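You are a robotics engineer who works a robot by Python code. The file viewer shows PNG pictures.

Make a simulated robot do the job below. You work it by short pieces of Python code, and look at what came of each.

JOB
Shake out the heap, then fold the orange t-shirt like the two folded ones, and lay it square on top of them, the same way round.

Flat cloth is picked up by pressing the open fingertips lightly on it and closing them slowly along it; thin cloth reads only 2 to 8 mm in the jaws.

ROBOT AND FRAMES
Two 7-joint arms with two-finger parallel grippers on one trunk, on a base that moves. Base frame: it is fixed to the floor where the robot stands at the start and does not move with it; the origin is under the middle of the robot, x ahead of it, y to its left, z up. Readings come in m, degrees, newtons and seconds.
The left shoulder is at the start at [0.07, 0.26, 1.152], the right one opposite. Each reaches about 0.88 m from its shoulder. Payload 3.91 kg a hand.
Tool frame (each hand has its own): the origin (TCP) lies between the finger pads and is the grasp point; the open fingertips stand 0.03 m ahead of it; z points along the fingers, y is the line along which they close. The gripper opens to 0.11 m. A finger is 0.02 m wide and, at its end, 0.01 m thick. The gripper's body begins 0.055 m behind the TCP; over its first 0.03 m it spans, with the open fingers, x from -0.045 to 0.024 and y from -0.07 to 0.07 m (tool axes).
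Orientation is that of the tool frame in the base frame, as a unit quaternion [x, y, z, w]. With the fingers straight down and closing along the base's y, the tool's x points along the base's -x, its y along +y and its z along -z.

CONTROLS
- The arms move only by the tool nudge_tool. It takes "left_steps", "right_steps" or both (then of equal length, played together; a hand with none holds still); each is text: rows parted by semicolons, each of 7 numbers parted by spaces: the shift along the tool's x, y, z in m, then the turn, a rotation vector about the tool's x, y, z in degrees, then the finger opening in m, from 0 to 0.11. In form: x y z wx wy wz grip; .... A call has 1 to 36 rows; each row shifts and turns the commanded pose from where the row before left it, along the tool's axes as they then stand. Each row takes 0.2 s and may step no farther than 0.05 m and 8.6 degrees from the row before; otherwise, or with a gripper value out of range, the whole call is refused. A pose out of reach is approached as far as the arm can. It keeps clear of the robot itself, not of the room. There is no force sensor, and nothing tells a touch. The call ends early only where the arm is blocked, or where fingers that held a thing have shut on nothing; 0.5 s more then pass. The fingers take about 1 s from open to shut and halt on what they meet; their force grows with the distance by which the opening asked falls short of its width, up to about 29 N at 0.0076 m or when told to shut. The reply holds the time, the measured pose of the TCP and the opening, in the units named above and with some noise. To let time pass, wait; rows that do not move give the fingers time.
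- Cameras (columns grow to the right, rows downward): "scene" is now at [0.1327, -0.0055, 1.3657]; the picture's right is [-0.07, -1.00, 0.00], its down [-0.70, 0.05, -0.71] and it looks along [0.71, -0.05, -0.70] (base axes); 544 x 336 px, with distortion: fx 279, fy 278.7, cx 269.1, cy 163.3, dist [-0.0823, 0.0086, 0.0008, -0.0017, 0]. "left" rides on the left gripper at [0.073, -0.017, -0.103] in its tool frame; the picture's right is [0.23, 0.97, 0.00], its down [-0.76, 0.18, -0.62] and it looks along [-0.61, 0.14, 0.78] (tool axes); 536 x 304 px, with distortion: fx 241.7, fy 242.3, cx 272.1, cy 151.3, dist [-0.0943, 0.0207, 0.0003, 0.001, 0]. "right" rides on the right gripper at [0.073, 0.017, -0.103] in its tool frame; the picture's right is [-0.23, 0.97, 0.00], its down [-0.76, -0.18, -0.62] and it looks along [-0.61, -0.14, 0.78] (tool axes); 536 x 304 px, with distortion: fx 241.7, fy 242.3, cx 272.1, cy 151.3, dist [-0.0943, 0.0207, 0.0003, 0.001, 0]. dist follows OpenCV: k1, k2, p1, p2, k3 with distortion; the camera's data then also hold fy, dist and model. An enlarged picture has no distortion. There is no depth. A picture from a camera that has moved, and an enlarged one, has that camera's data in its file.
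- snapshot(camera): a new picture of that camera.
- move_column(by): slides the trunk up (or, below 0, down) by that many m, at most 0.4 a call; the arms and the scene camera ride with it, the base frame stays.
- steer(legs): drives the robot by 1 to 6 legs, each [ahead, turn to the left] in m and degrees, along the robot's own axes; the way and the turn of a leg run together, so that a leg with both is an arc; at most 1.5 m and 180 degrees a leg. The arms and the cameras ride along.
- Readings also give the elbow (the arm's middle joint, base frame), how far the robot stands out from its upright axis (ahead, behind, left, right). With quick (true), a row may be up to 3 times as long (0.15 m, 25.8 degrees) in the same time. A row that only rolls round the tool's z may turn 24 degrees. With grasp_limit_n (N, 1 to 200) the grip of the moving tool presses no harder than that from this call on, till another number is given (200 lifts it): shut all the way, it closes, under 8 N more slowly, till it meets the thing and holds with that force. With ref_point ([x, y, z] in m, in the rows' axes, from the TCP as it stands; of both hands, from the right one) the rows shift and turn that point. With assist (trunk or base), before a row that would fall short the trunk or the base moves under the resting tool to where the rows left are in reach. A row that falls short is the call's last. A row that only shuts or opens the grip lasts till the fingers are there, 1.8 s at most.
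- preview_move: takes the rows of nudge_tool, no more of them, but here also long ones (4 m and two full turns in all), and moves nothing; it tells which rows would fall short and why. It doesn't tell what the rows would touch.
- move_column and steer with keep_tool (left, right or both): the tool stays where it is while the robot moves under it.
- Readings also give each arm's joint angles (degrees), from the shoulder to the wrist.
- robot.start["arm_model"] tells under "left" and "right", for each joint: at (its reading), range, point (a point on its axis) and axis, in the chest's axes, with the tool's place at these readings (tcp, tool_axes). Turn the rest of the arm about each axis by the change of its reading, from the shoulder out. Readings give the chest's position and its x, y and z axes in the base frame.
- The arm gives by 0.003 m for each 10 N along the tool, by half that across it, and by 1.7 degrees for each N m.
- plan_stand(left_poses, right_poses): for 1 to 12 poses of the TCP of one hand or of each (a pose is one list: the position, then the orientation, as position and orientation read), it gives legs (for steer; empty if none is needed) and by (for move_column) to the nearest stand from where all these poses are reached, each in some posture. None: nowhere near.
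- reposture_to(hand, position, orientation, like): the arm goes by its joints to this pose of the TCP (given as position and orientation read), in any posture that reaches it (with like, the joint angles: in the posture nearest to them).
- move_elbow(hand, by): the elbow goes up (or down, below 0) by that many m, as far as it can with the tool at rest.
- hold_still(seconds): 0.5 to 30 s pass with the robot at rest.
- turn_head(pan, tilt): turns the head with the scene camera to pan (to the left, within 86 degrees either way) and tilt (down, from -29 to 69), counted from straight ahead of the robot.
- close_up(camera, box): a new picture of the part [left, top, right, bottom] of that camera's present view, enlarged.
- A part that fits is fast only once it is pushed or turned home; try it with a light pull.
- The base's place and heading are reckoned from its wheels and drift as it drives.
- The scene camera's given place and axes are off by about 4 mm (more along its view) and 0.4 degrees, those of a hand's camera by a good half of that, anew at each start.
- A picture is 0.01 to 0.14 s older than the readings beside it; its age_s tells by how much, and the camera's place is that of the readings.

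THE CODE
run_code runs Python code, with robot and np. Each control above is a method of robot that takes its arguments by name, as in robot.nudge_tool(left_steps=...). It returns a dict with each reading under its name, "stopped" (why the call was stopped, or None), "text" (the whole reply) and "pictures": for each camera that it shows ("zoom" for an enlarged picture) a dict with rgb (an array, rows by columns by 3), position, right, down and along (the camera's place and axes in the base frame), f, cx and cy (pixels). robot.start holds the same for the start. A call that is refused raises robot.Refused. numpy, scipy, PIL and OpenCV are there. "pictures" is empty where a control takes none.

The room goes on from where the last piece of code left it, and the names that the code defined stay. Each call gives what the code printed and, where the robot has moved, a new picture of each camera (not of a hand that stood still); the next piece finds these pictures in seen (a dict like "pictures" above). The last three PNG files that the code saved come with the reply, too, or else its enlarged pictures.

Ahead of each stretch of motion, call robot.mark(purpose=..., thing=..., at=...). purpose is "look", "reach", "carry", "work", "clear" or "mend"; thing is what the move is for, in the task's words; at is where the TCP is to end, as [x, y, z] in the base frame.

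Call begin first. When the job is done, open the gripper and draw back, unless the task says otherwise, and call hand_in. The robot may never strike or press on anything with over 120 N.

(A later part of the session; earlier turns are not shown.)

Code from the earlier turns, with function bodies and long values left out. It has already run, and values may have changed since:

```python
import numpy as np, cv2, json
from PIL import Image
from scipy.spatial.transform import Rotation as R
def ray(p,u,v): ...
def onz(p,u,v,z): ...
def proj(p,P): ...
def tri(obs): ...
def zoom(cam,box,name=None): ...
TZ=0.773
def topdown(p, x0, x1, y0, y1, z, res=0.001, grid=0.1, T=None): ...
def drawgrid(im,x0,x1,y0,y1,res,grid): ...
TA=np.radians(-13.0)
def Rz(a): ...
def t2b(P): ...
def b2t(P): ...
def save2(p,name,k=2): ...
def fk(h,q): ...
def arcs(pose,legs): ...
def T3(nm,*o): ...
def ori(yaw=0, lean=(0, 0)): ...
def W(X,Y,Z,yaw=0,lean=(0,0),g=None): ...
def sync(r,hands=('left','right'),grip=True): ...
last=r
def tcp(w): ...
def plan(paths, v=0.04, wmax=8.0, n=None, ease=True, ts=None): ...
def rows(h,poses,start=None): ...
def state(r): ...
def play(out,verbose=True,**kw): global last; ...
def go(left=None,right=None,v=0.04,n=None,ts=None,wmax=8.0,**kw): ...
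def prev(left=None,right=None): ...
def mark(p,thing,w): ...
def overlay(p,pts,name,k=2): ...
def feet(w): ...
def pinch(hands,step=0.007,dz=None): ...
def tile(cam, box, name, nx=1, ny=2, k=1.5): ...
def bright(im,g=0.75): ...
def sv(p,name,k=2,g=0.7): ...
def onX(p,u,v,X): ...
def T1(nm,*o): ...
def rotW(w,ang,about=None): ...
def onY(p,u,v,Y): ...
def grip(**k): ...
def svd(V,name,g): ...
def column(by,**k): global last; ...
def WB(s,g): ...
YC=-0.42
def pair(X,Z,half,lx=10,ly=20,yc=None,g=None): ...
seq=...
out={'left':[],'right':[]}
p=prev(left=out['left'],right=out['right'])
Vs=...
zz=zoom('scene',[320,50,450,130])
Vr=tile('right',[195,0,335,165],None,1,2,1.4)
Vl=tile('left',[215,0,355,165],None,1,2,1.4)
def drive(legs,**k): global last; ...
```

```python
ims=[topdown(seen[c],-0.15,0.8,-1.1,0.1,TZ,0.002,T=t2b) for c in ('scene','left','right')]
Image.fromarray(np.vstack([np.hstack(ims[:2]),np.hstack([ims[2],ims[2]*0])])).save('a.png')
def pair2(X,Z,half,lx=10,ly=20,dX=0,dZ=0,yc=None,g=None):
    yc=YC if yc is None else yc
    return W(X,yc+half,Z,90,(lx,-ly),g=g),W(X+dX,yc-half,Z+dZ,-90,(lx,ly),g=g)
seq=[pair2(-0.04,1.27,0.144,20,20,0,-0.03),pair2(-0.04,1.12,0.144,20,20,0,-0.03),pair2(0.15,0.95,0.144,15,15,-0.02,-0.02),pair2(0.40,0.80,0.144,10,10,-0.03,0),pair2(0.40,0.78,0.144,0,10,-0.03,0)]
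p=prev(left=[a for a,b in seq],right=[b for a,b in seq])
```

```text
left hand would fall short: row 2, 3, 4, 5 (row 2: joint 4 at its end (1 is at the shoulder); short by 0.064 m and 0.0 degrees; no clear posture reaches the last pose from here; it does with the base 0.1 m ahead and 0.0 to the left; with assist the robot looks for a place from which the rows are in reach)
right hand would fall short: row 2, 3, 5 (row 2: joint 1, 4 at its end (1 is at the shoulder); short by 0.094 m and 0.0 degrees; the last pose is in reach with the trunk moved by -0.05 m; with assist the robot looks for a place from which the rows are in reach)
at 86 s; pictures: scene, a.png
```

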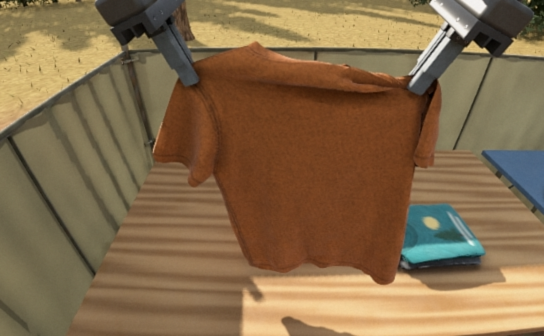

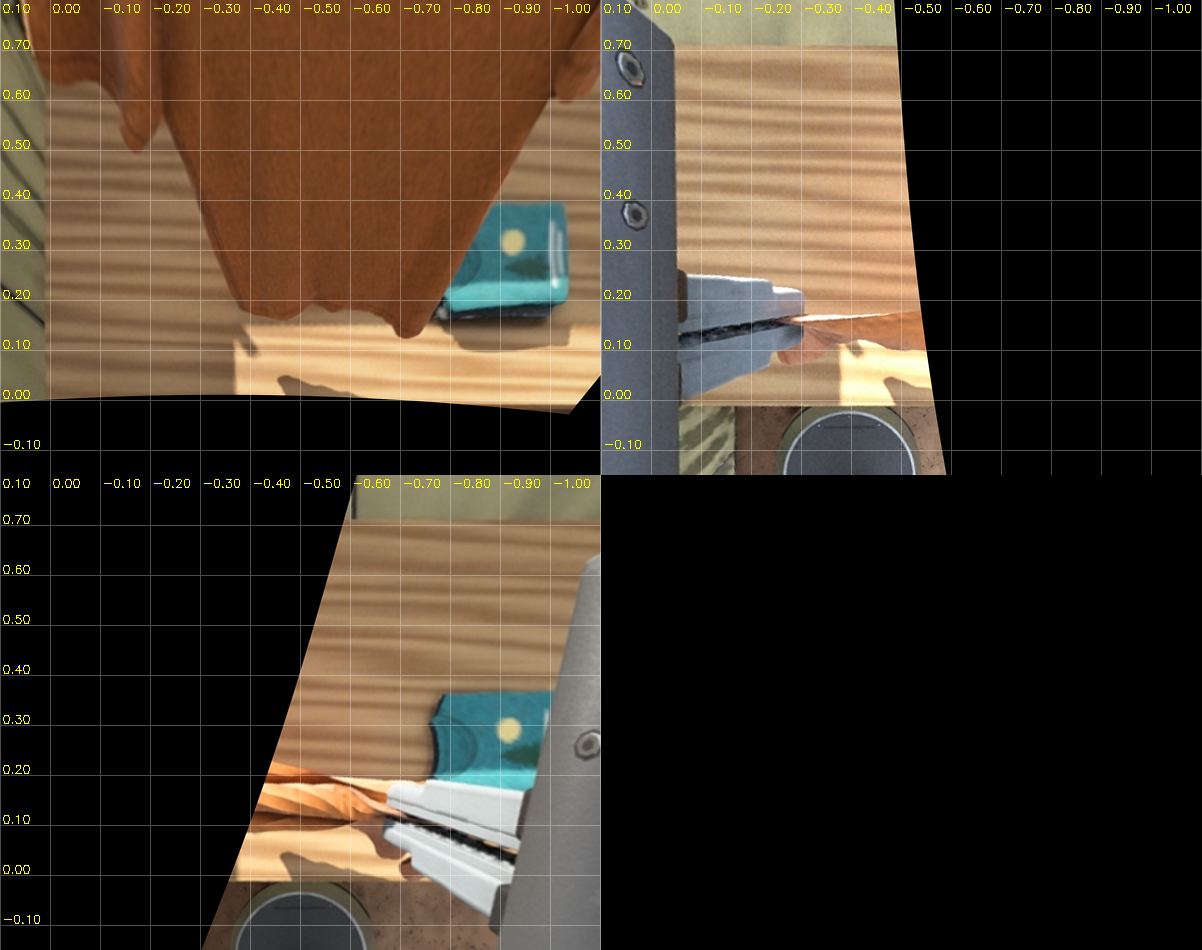

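```python
YC=-0.41
a,b=pair2(-0.055,1.275,0.145,-5,12,0,-0.03)
p=prev(left=[a],right=[b])
if 'every row' in p['text']:
    mark('carry','the orange t-shirt (lay it flat)',a)
    r=go(left=[a],right=[b],v=0.025)
    r=column(-0.085)
    r=robot.turn_head(pan=0,tilt=52)
```

```text
every row is in reach
  left tip [-0.0554 -0.2642  1.2752] err mm [-0.4  0.8  0.2] 0.3deg gap 0.0024 q [155.5, 32.2, -98.5, 112.8, -74.9, 67.6, -87.6] elb [-0.16  0.01  1.48]
  right tip [-0.0548 -0.5558  1.2446] err mm [ 0.2 -0.8 -0.4] 0.4deg gap 0.0037 q [153.1, 32.0, -98.4, 118.7, -62.7, 62.6, -73.6] elb [-0.15 -0.86  1.47]
  t 88.1 stopped None chest z 1.1724
  left tip [-0.0556 -0.2648  1.1897] err mm [0. 0. 0.] 0.0deg gap 0.0024 q [156.0, 32.2, -99.4, 113.1, -73.6, 67.6, -87.1] elb [-0.17  0.01  1.39]
  right tip [-0.0554 -0.5555  1.1602] err mm [0. 0. 0.] 0.0deg gap 0.0037 q [153.4, 31.7, -98.8, 118.6, -62.5, 62.8, -73.6] elb [-0.15 -0.86  1.39]
  t 89.8 stopped None chest z 1.0877
at 91 s; pictures: scene, right, left
```

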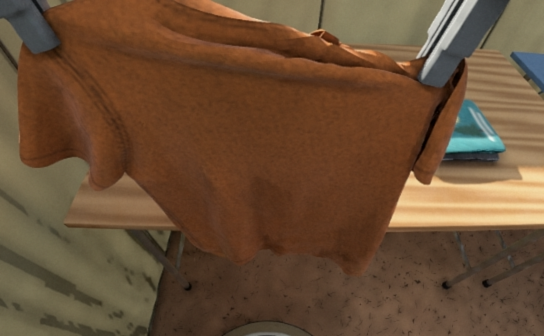

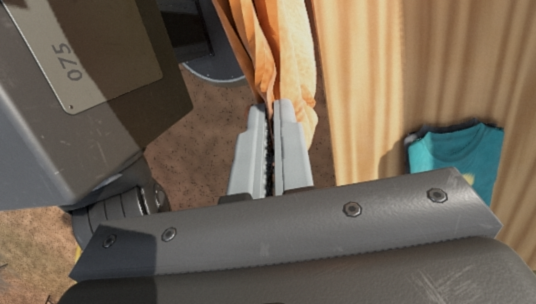

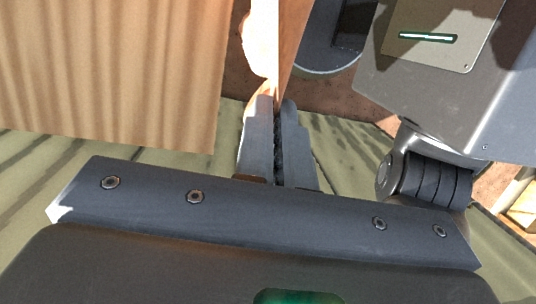

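```python
sc=seen['scene']
for nm,uv in dict(hemL=(198,250),hemR=(362,274),pitL=(126,172),pitR=(410,178)).items(): print(nm,onX(sc,*uv,-0.055),onX(sc,*uv,-0.07))
seq=[pair2(-0.04,1.13,0.145,-5,12,0,-0.03),pair2(0.10,1.01,0.145,0,10,-0.02,-0.025),pair2(0.24,0.90,0.145,6,8,-0.03,-0.01),pair2(0.36,0.845,0.145,10,8,-0.03,0)]
p=prev(left=[a for a,b in seq],right=[b for a,b in seq])
```

```text
hemL [-0.055  -0.2848  0.7663] [-0.07   -0.2956  0.8067]
hemR [-0.055  -0.6458  0.611 ] [-0.07   -0.6287  0.6633]
pitL [-0.055  -0.2485  1.022 ] [-0.07   -0.2621  1.0427]
pitR [-0.055  -0.5971  1.0133] [-0.07   -0.5837  1.0347]
every row is in reach
at 91 s; pictures: scene
```

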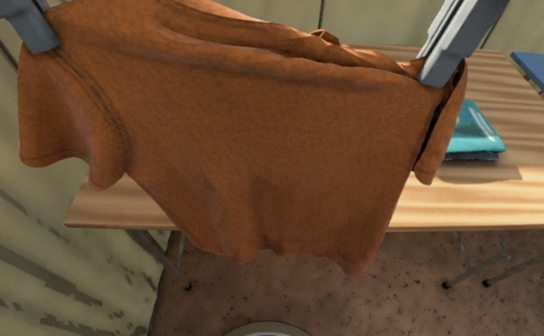

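```python
seq=[pair2(-0.04,1.135,0.145,-5,12,0,-0.035),pair2(0.10,1.015,0.145,0,10,-0.025,-0.03),pair2(0.24,0.905,0.1445,6,8,-0.037,-0.015),pair2(0.36,0.85,0.144,10,8,-0.04,0)]
mark('carry','the orange t-shirt (lay it flat)',seq[-1][0])
r=go(left=[a for a,b in seq],right=[b for a,b in seq],v=0.028)
```

```text
left tip [ 0.3592 -0.2654  0.8492] err mm [-0.8  0.6 -0.8] 0.4deg gap 0.0024 q [105.1, 3.8, -132.3, 45.9, -52.9, 37.2, -126.3] elb [ 0.06 -0.16  1.17]
  right tip [ 0.3184 -0.5529  0.847 ] err mm [-1.6  1.1 -3. ] 0.5deg gap 0.0037 q [108.4, 8.5, -126.6, 63.9, -53.5, 26.6, -117.6] elb [ 0.06 -0.71  1.19]
  t 96.3 stopped None chest z 1.087
at 96 s; pictures: scene, right, left
```

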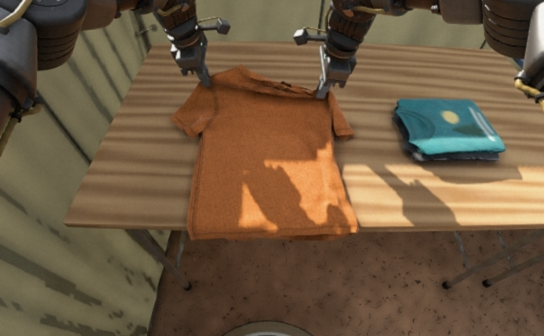

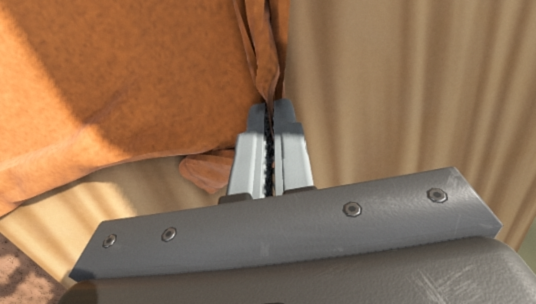

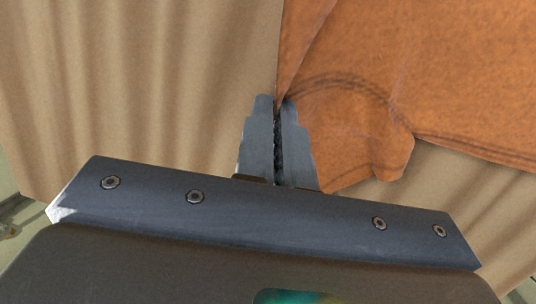

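```python
Vs=tile('scene',[160,55,375,250],'a.png',2,3,1.0)
Image.fromarray(bright(topdown(Vs,-0.12,0.55,-0.75,-0.05,TZ+0.004,0.0008,grid=0.05,T=t2b))).save('b.png')
zz=zoom('scene',[225,55,355,135]);sv(zz,'c.png',2,0.7)
```

```text
at 97 s; pictures: a.png, b.png, c.png
```

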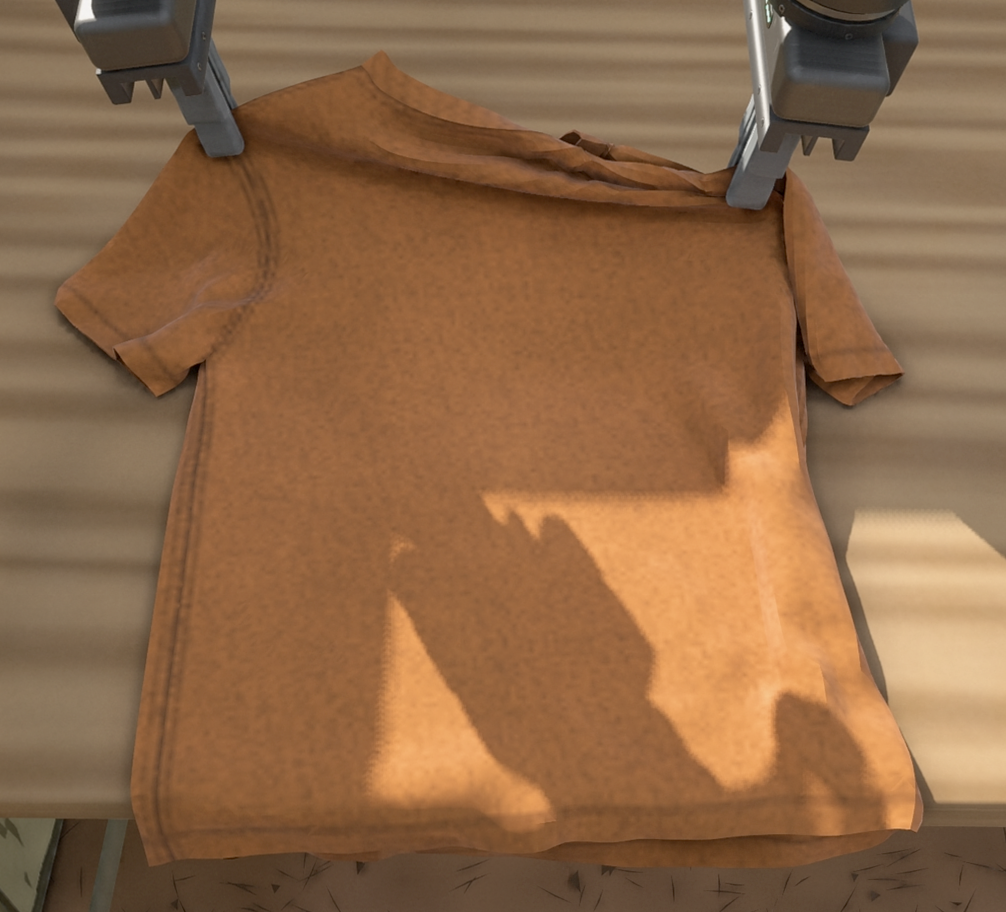

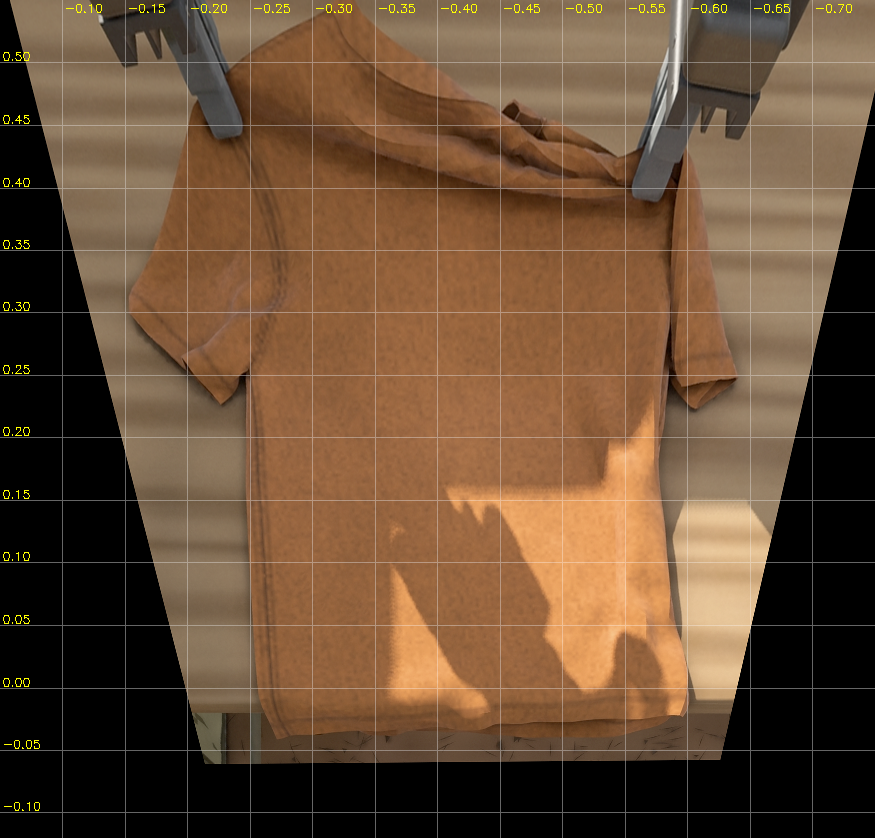

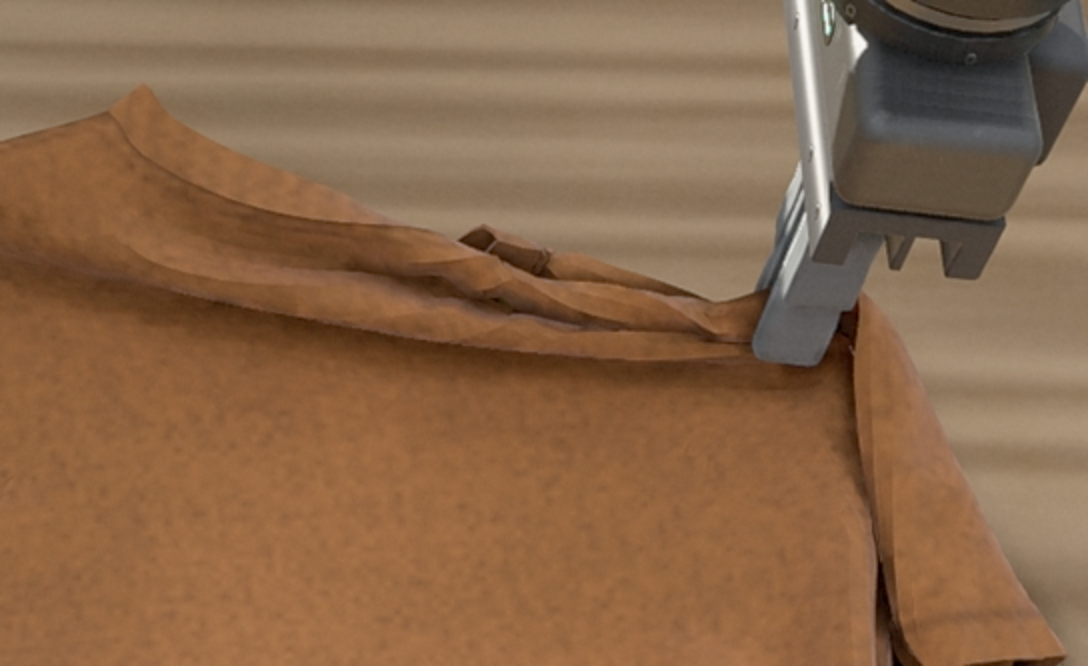

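```python
L=[W(0.372,YC+0.144,0.82,90,(10,-6)),W(0.372,YC+0.143,0.797,90,(9,-4)),W(0.376,YC+0.143,0.786,90,(8,-4))]
Rr=[W(0.332,YC-0.144,0.822,-90,(5,6)),W(0.326,YC-0.143,0.799,-90,(0,4)),W(0.334,YC-0.143,0.787,-90,(-3,4))]
p=prev(left=L,right=Rr)
if 'every row' in p['text']:
    mark('carry','the orange t-shirt (lay it flat)',L[-1])
    r=go(left=L,right=Rr,v=0.015)
    mark('clear','the orange t-shirt',W(0.37,YC+0.143,0.87,90,(10,-4)))
    r=grip(left=0.04,right=0.04)
    r=go(left=[W(0.378,YC+0.145,0.87,90,(12,-4))],right=[W(0.345,YC-0.143,0.87,-90,(3,4))],v=0.03)
    Vs=tile('scene',[160,55,375,250],'a.png',2,3,1.0)
```

```text
right hand would fall short: row 3 (row 3: joint 3 at its end (1 is at the shoulder); short by 0.01 m and 2.0 degrees; another posture of the arm reaches the last pose; with assist the robot looks for a place from which the rows are in reach)
at 97 s; pictures: scene
```

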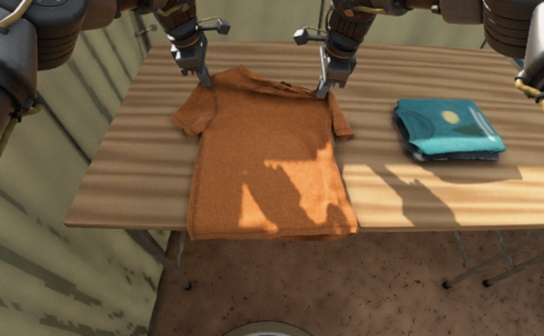

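```python
Rr=[W(0.332,YC-0.144,0.822,-90,(8,6)),W(0.326,YC-0.143,0.799,-90,(5,4)),W(0.334,YC-0.143,0.787,-90,(4,4))]
Lu=W(0.378,YC+0.145,0.87,90,(12,-4));Ru=W(0.345,YC-0.143,0.87,-90,(6,4))
p=prev(left=L+[Lu],right=Rr+[Ru])
if 'every row' in p['text']:
    mark('carry','the orange t-shirt (lay it flat)',L[-1])
    r=go(left=L,right=Rr,v=0.015)
    mark('clear','the orange t-shirt',Lu)
    r=grip(left=0.04,right=0.04)
    r=go(left=[Lu],right=[Ru],v=0.03)
    Vs=tile('scene',[160,55,375,250],'a.png',2,3,1.0)
```

```text
every row is in reach
  left tip [ 0.3739 -0.2664  0.7859] err mm [-2.1  0.6 -0.1] 0.4deg gap 0.0024 q [94.5, -6.3, -146.4, 25.3, -48.9, 48.6, -126.7] elb [ 0.07 -0.22  1.09]
  right tip [ 0.3317 -0.5522  0.7866] err mm [-2.3  0.8 -0.4] 0.4deg gap 0.0037 q [97.8, -3.0, -132.9, 37.9, -60.0, 38.1, -129.5] elb [ 0.07 -0.64  1.12]
  t 98.6 stopped None chest z 1.088
  left tip [ 0.3739 -0.2657  0.7869] err mm [-2.1  1.3  0.9] 0.5deg gap 0.0401 q [94.4, -6.6, -147.7, 24.7, -48.3, 50.2, -126.1] elb [ 0.07 -0.22  1.09]
  right tip [ 0.3323 -0.5528  0.7847] err mm [-1.7  0.2 -2.3] 0.2deg gap 0.0396 q [97.7, -2.8, -132.6, 38.1, -59.8, 37.7, -129.4] elb [ 0.07 -0.64  1.12]
  t 99.4 stopped None chest z 1.0878
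  left tip [ 0.3775 -0.2638  0.8686] err mm [-0.5  1.2 -1.4] 0.4deg gap 0.0404 q [104.8, -2.3, -138.4, 35.7, -55.3, 42.4, -129.2] elb [ 0.06 -0.2   1.16]
  right tip [ 0.3437 -0.5527  0.8665] err mm [-1.3  0.3 -3.5] 0.5deg gap 0.0397 q [105.4, -4.0, -135.5, 37.4, -62.3, 44.5, -130.3] elb [ 0.06 -0.63  1.17]
  t 100.8 stopped None chest z 1.0878
at 101 s; pictures: scene, right, left, a.png
```

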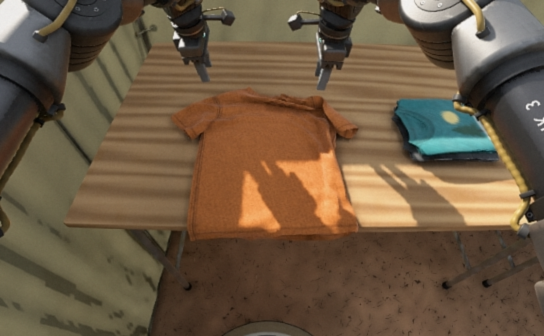

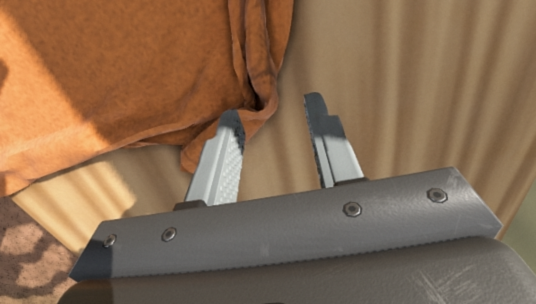

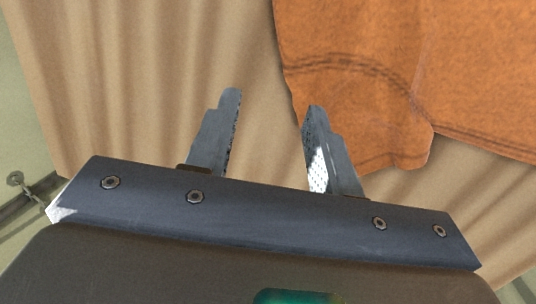

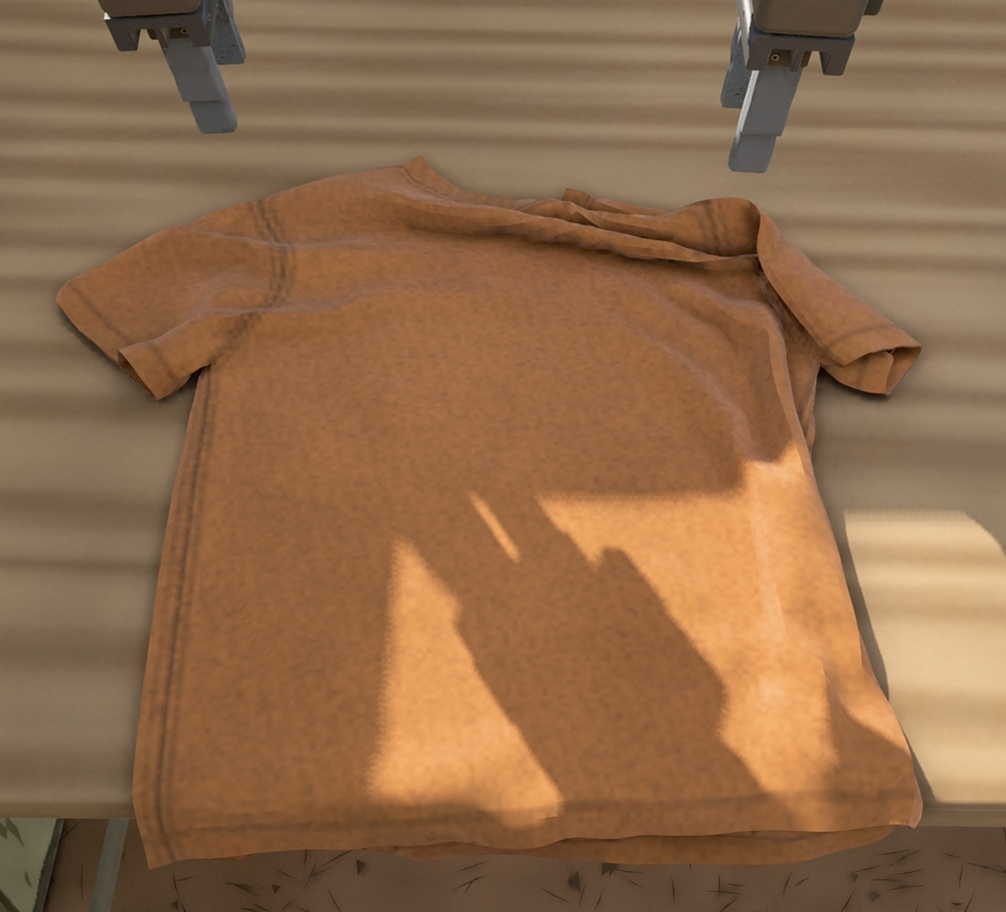

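```python
Image.fromarray(bright(topdown(Vs,-0.12,0.55,-0.75,-0.05,TZ+0.004,0.0008,grid=0.05,T=t2b))).save('b.png')
zz=zoom('scene',[255,75,370,165]);sv(zz,'c.png',2,0.7)
Vr=tile('right',[120,0,330,200],None,2,2,1.1);svd(Vr,'a.png',0.8)
```

```text
at 101 s; pictures: b.png, c.png, a.png
```

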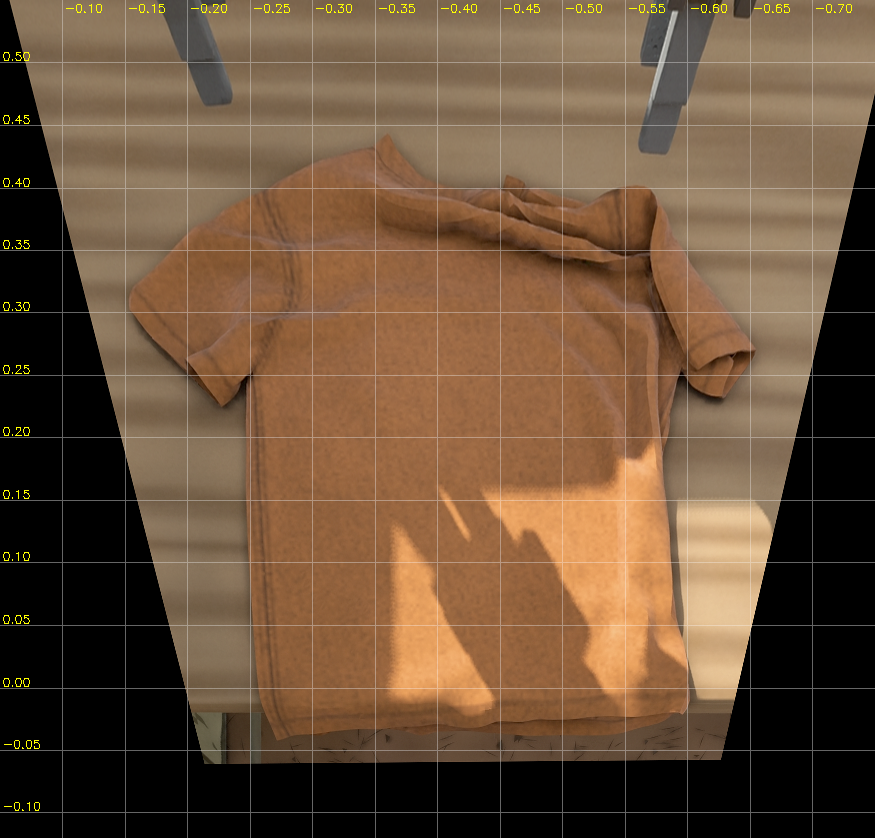

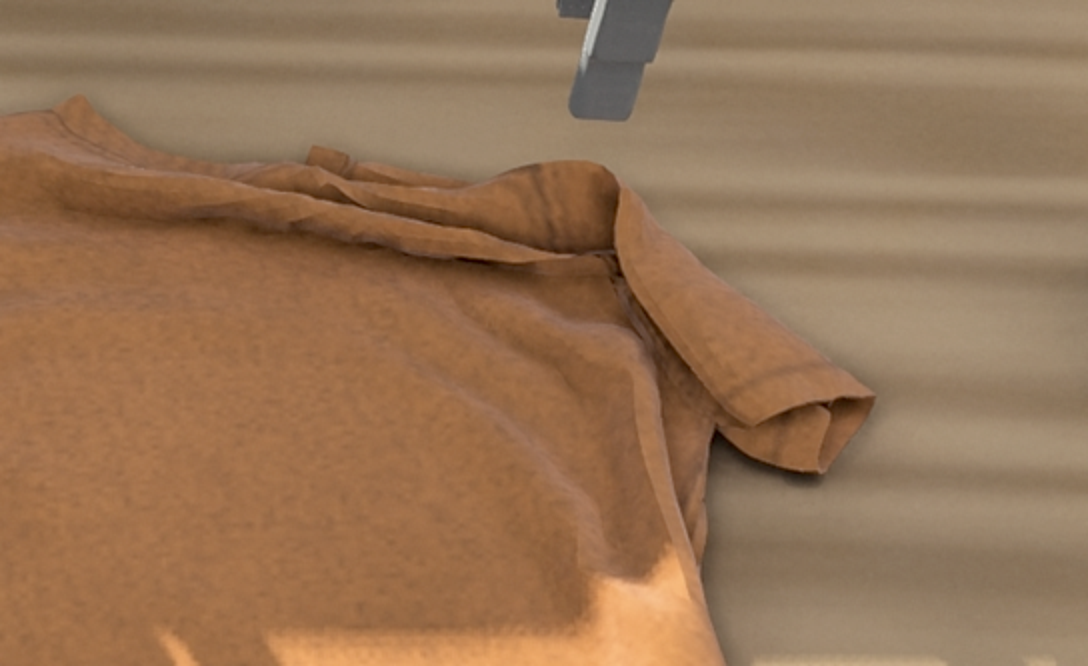

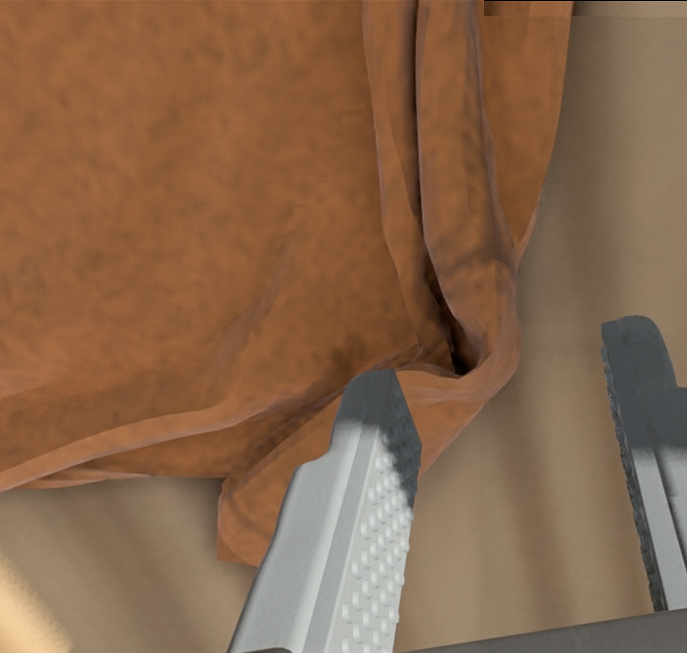

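```python
T1('T',(zz,541/2,166/2),(Vr,505,260))
T1('pocket',(zz,608/2,257/2),(Vr,462,372))
T1('seam low',(zz,555/2,248/2),(Vr,432,285))
T1('pit',(zz,716/2,428/2),(Vr,222,478))
T1('cufflow',(zz,822/2,472/2),(Vr,218,560))
zl=robot.snapshot(camera='left')['pictures']['left']
Vl=tile('left',[265,0,455,190],None,2,2,1.1);svd(Vl,'a.png',0.9)
pts=np.array([t2b([0.35,-0.55,z]) for z in (0.78,0.79,0.80,0.81,0.82)])
print(proj(Vr,pts))
```

```text
T [ 0.3492 -0.5404  0.8166] [0.0039, 0.0039]
pocket [ 0.3285 -0.5708  0.7944] [0.009, 0.009]
seam low [ 0.328  -0.547   0.7962] [0.0048, 0.0048]
pit [ 0.2427 -0.5943  0.7897] [0.0036, 0.0036]
cufflow [ 0.2251 -0.6279  0.7866] [0.003, 0.003]
[[501.1775 243.3087]
 [503.8248 252.4453]
 [506.6881 262.3274]
 [509.795  273.0503]
 [513.178  284.7259]]
at 101 s; pictures: a.png
```

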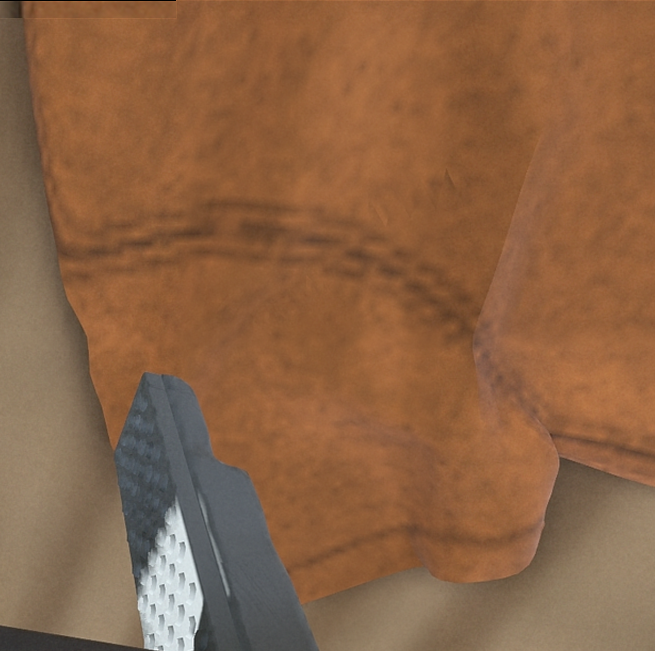

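```python
def meas(h,r=None):
    r=r or last
    Rm=R.from_quat(r[h+'_orientation']).as_matrix()
    return dict(tip=np.array(r[h+'_position'])+0.03*Rm[:,2],R=Rm,g=r[h+'_finger_gap'])
now=robot.snapshot(camera='scene')
print(now.keys())
ims=[]
for h in ('left','right'):
    m=meas(h);c=proj(now['pictures']['scene'],m['tip'])[0]
    z=zoom('scene',[c[0]-40,c[1]-35,c[0]+40,c[1]+15]);overlay(z,feet(m),'t.png',2);ims.append(np.array(Image.open('t.png')))
Image.fromarray(np.vstack(ims)).save('a.png')
ims=[]
for h in ('left','right'):
    z=zoom(h,[180,70,370,180]);overlay(z,feet(meas(h)),'t.png',2);ims.append(np.array(Image.open('t.png')))
Image.fromarray(np.vstack(ims)).save('b.png')
import os;os.remove('t.png')
```

```text
dict_keys(['stopped', 'text', 'taken', 'pictures'])
at 101 s; pictures: a.png, b.png
```

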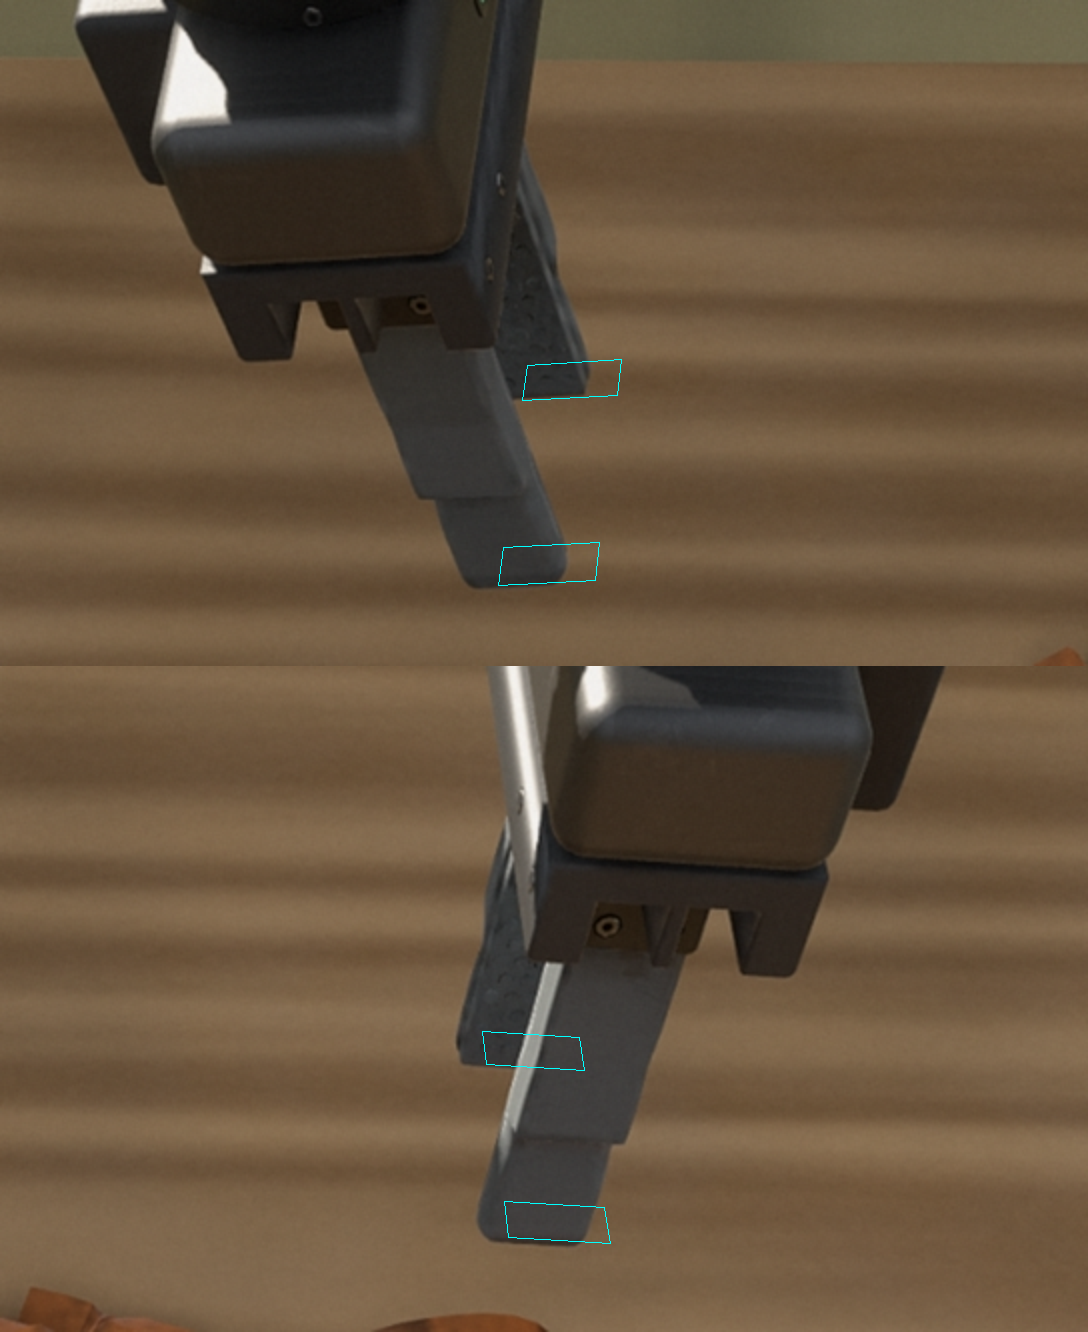

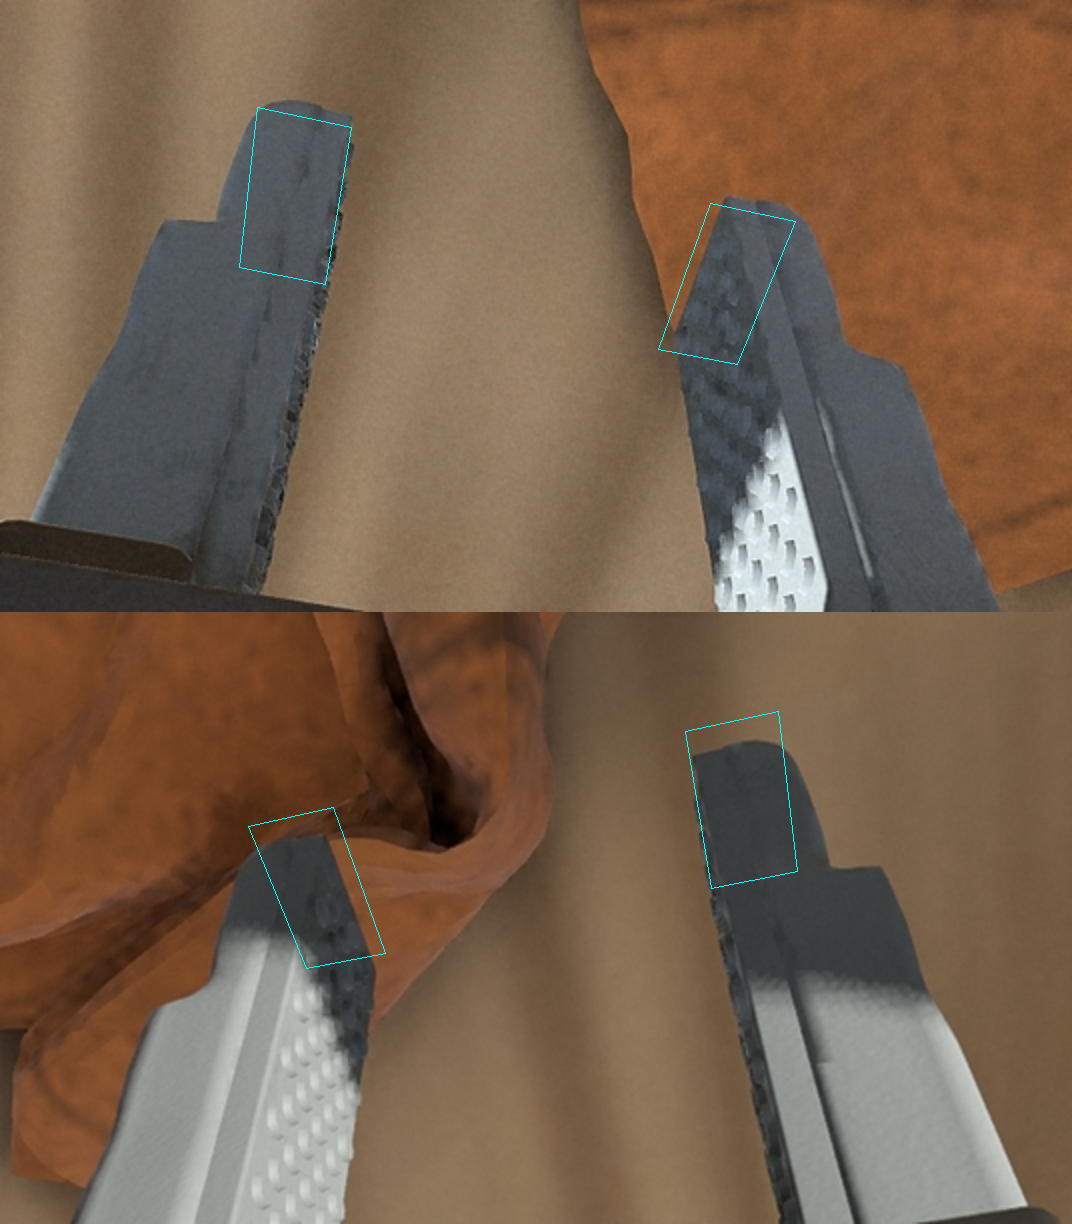

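```python
CORR={'scene':(0.0055,0.0),'left':(-0.0007,0.0007),'right':(0.0,-0.0023)}
def fix(p,cam):
    if p.get('fixed'): return p
    p=dict(p);a,b=CORR[cam];p['position']=np.array(p['position'])+a*np.array(p['right'])+b*np.array(p['down']);p['fixed']=True;return p
def zoom(cam,box,name=None):
    Wd,Ht=(544,336) if cam=='scene' else (536,304)
    box=[int(max(0,box[0])),int(max(0,box[1])),int(min(Wd,box[2])),int(min(Ht,box[3]))]
    p=fix(robot.close_up(camera=cam,box=box)['pictures']['zoom'],cam)
    if name: Image.fromarray(p['rgb']).save(name)
    return p
def snap(cam): return fix(robot.snapshot(camera=cam)['pictures'][cam],cam)
_tile=tile
def tile(cam,box,name,nx=1,ny=2,k=1.5): return fix(_tile(cam,box,name,nx,ny,k),cam)
zz=fix(zz,'scene');Vs=fix(Vs,'scene');Vr=fix(Vr,'right');Vl=fix(Vl,'left')
T1('T',(zz,541/2,166/2),(Vr,505,260))
T1('pocket',(zz,608/2,257/2),(Vr,462,372))
T1('seam low',(zz,555/2,248/2),(Vr,432,285))
T1('pit',(zz,716/2,428/2),(Vr,222,478))
T1('cufflow',(zz,822/2,472/2),(Vr,218,560))
T1('pitL',(Vs,200,371),(Vl,555,455))
T1('TL',(Vs,260,203),(Vl,60,262))
G=W(0.345,-0.55,0.801,-90,(8,0),g=0.03)
prev(right=[G,W(0.37,-0.56,0.81,-90,(12,0)),W(0.402,-0.572,0.792,-90,(16,0))])
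overlay(Vr,feet(G),'a.png',1.5)
```

```text
T [ 0.3499 -0.5425  0.815 ] [0.0002, 0.0002]
pocket [ 0.3293 -0.5733  0.7921] [0.0054, 0.0054]
seam low [ 0.3286 -0.5491  0.7946] [0.0011, 0.0011]
pit [ 0.2426 -0.5967  0.7879] [0.0, 0.0]
cufflow [ 0.2249 -0.6305  0.7847] [0.0004, 0.0004]
pitL [ 0.2345 -0.2575  0.7897] [0.0006, 0.0006]
TL [ 0.3835 -0.2691  0.7852] [0.0006, 0.0006]
every row is in reach
at 101 s; pictures: scene, a.png
```

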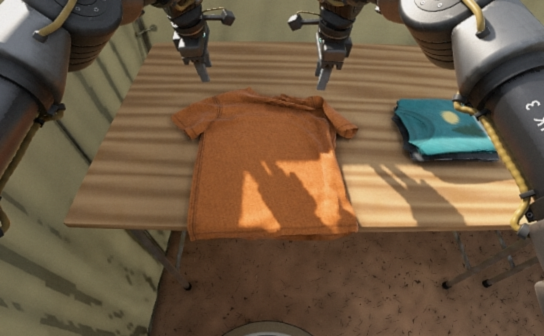

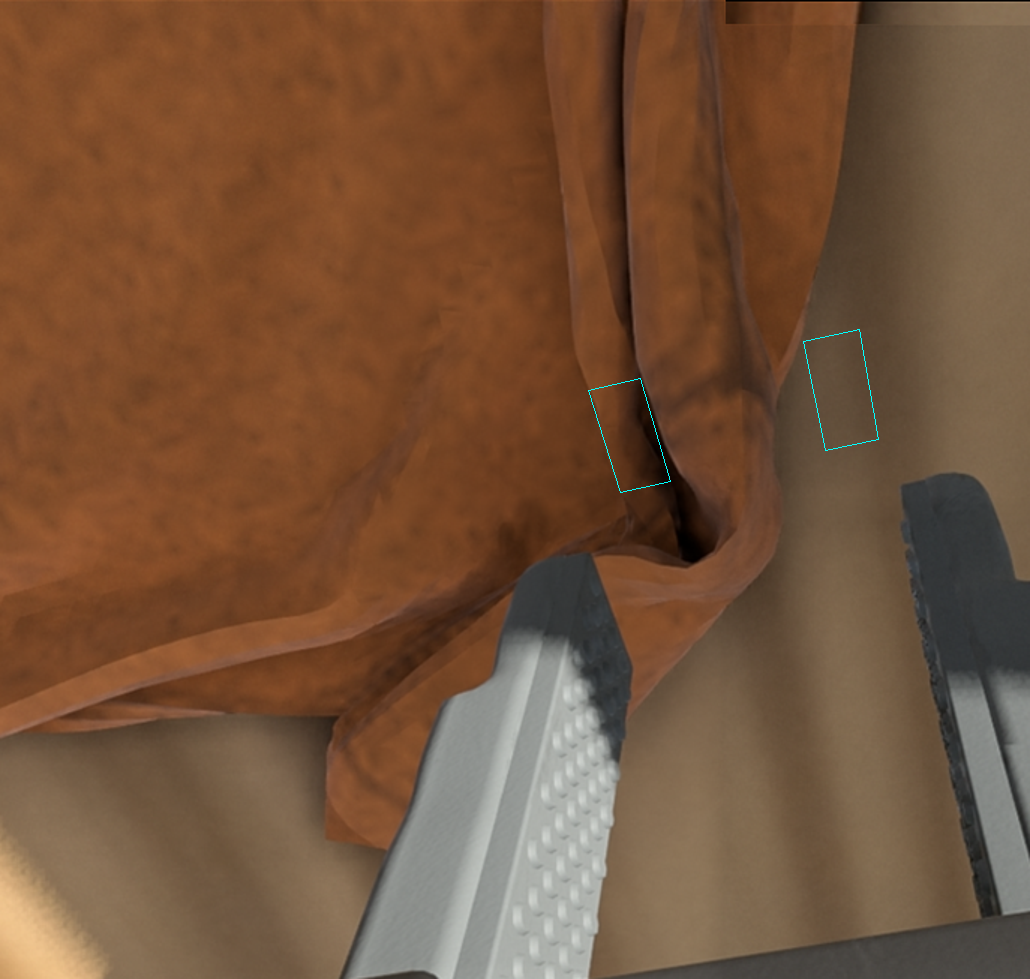

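```python
TZ=0.779
G=W(0.350,-0.551,0.802,-90,(8,0),g=0.027)
mark('mend','the orange t-shirt (smooth the rucked shoulder)',G)
r=go(right=[W(0.349,-0.551,0.835,-90,(8,0),g=0.027),G],v=0.02)
r=grip(right=0.0)
E=W(0.386,-0.585,0.800,-90,(13,0))
mark('mend','the orange t-shirt (smooth the rucked shoulder)',E)
r=go(right=[W(0.366,-0.566,0.81,-90,(10,0)),E],v=0.015)
zz=zoom('scene',[245,70,380,175]);sv(zz,'c.png',2,0.7)
```

```text
left tip [ 0.3778 -0.2639  0.8681] err mm [-0.2  1.1 -1.9] 0.4deg gap 0.0404 q [104.7, -2.4, -138.5, 35.6, -55.2, 42.4, -129.1] elb [ 0.06 -0.2   1.16]
  right tip [ 0.3485 -0.5506  0.7982] err mm [-1.5  0.4 -3.8] 0.4deg gap 0.0277 q [99.1, -5.4, -135.8, 37.2, -58.8, 36.1, -127.1] elb [ 0.07 -0.63  1.12]
  t 101.9 stopped None chest z 1.0878
  left tip [ 0.3776 -0.2641  0.8682] err mm [-0.4  0.9 -1.8] 0.4deg gap 0.0404 q [104.7, -2.4, -138.5, 35.6, -55.2, 42.4, -129.1] elb [ 0.06 -0.2   1.16]
  right tip [ 0.3485 -0.5507  0.7981] err mm [-1.5  0.3 -3.9] 0.4deg gap 0.0025 q [99.0, -5.9, -136.5, 36.7, -59.0, 36.5, -127.1] elb [ 0.07 -0.62  1.12]
  t 102.7 stopped None chest z 1.0878
  left tip [ 0.3777 -0.2639  0.8681] err mm [-0.3  1.1 -1.9] 0.4deg gap 0.0404 q [104.7, -2.4, -138.5, 35.6, -55.2, 42.4, -129.1] elb [ 0.06 -0.2   1.16]
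  right tip [ 0.3844 -0.5848  0.7966] err mm [-1.6  0.2 -3.4] 0.2deg gap 0.0025 q [97.2, -4.1, -139.4, 32.0, -53.7, 35.7, -129.0] elb [ 0.07 -0.64  1.11]
  t 104.0 stopped None chest z 1.0878
at 104 s; pictures: scene, right, c.png
```

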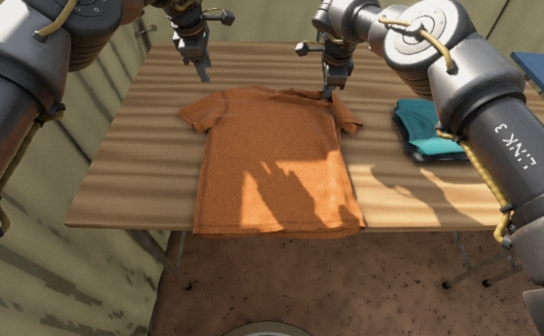

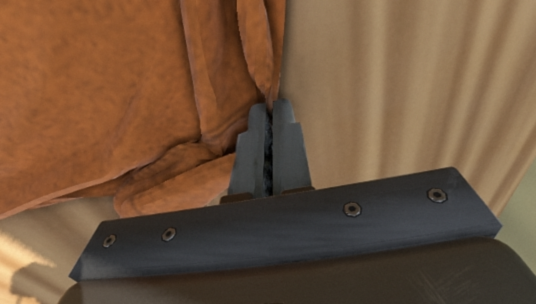

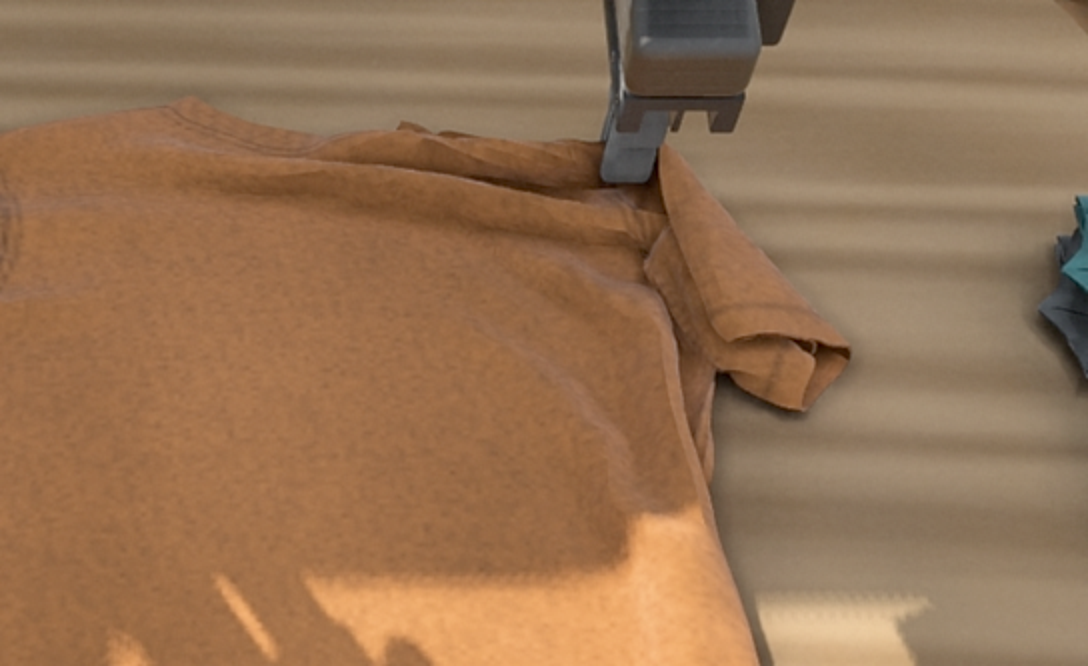

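```python
Vs=tile('scene',[160,65,385,250],'a.png',2,3,1.0)
Image.fromarray(bright(topdown(Vs,-0.12,0.55,-0.75,-0.05,TZ+0.005,0.0008,grid=0.05,T=t2b))).save('b.png')
Vr=tile('right',[60,0,320,230],None,2,2,1.2);svd(Vr,'c.png',0.7)
```

```text
at 104 s; pictures: a.png, b.png, c.png
```

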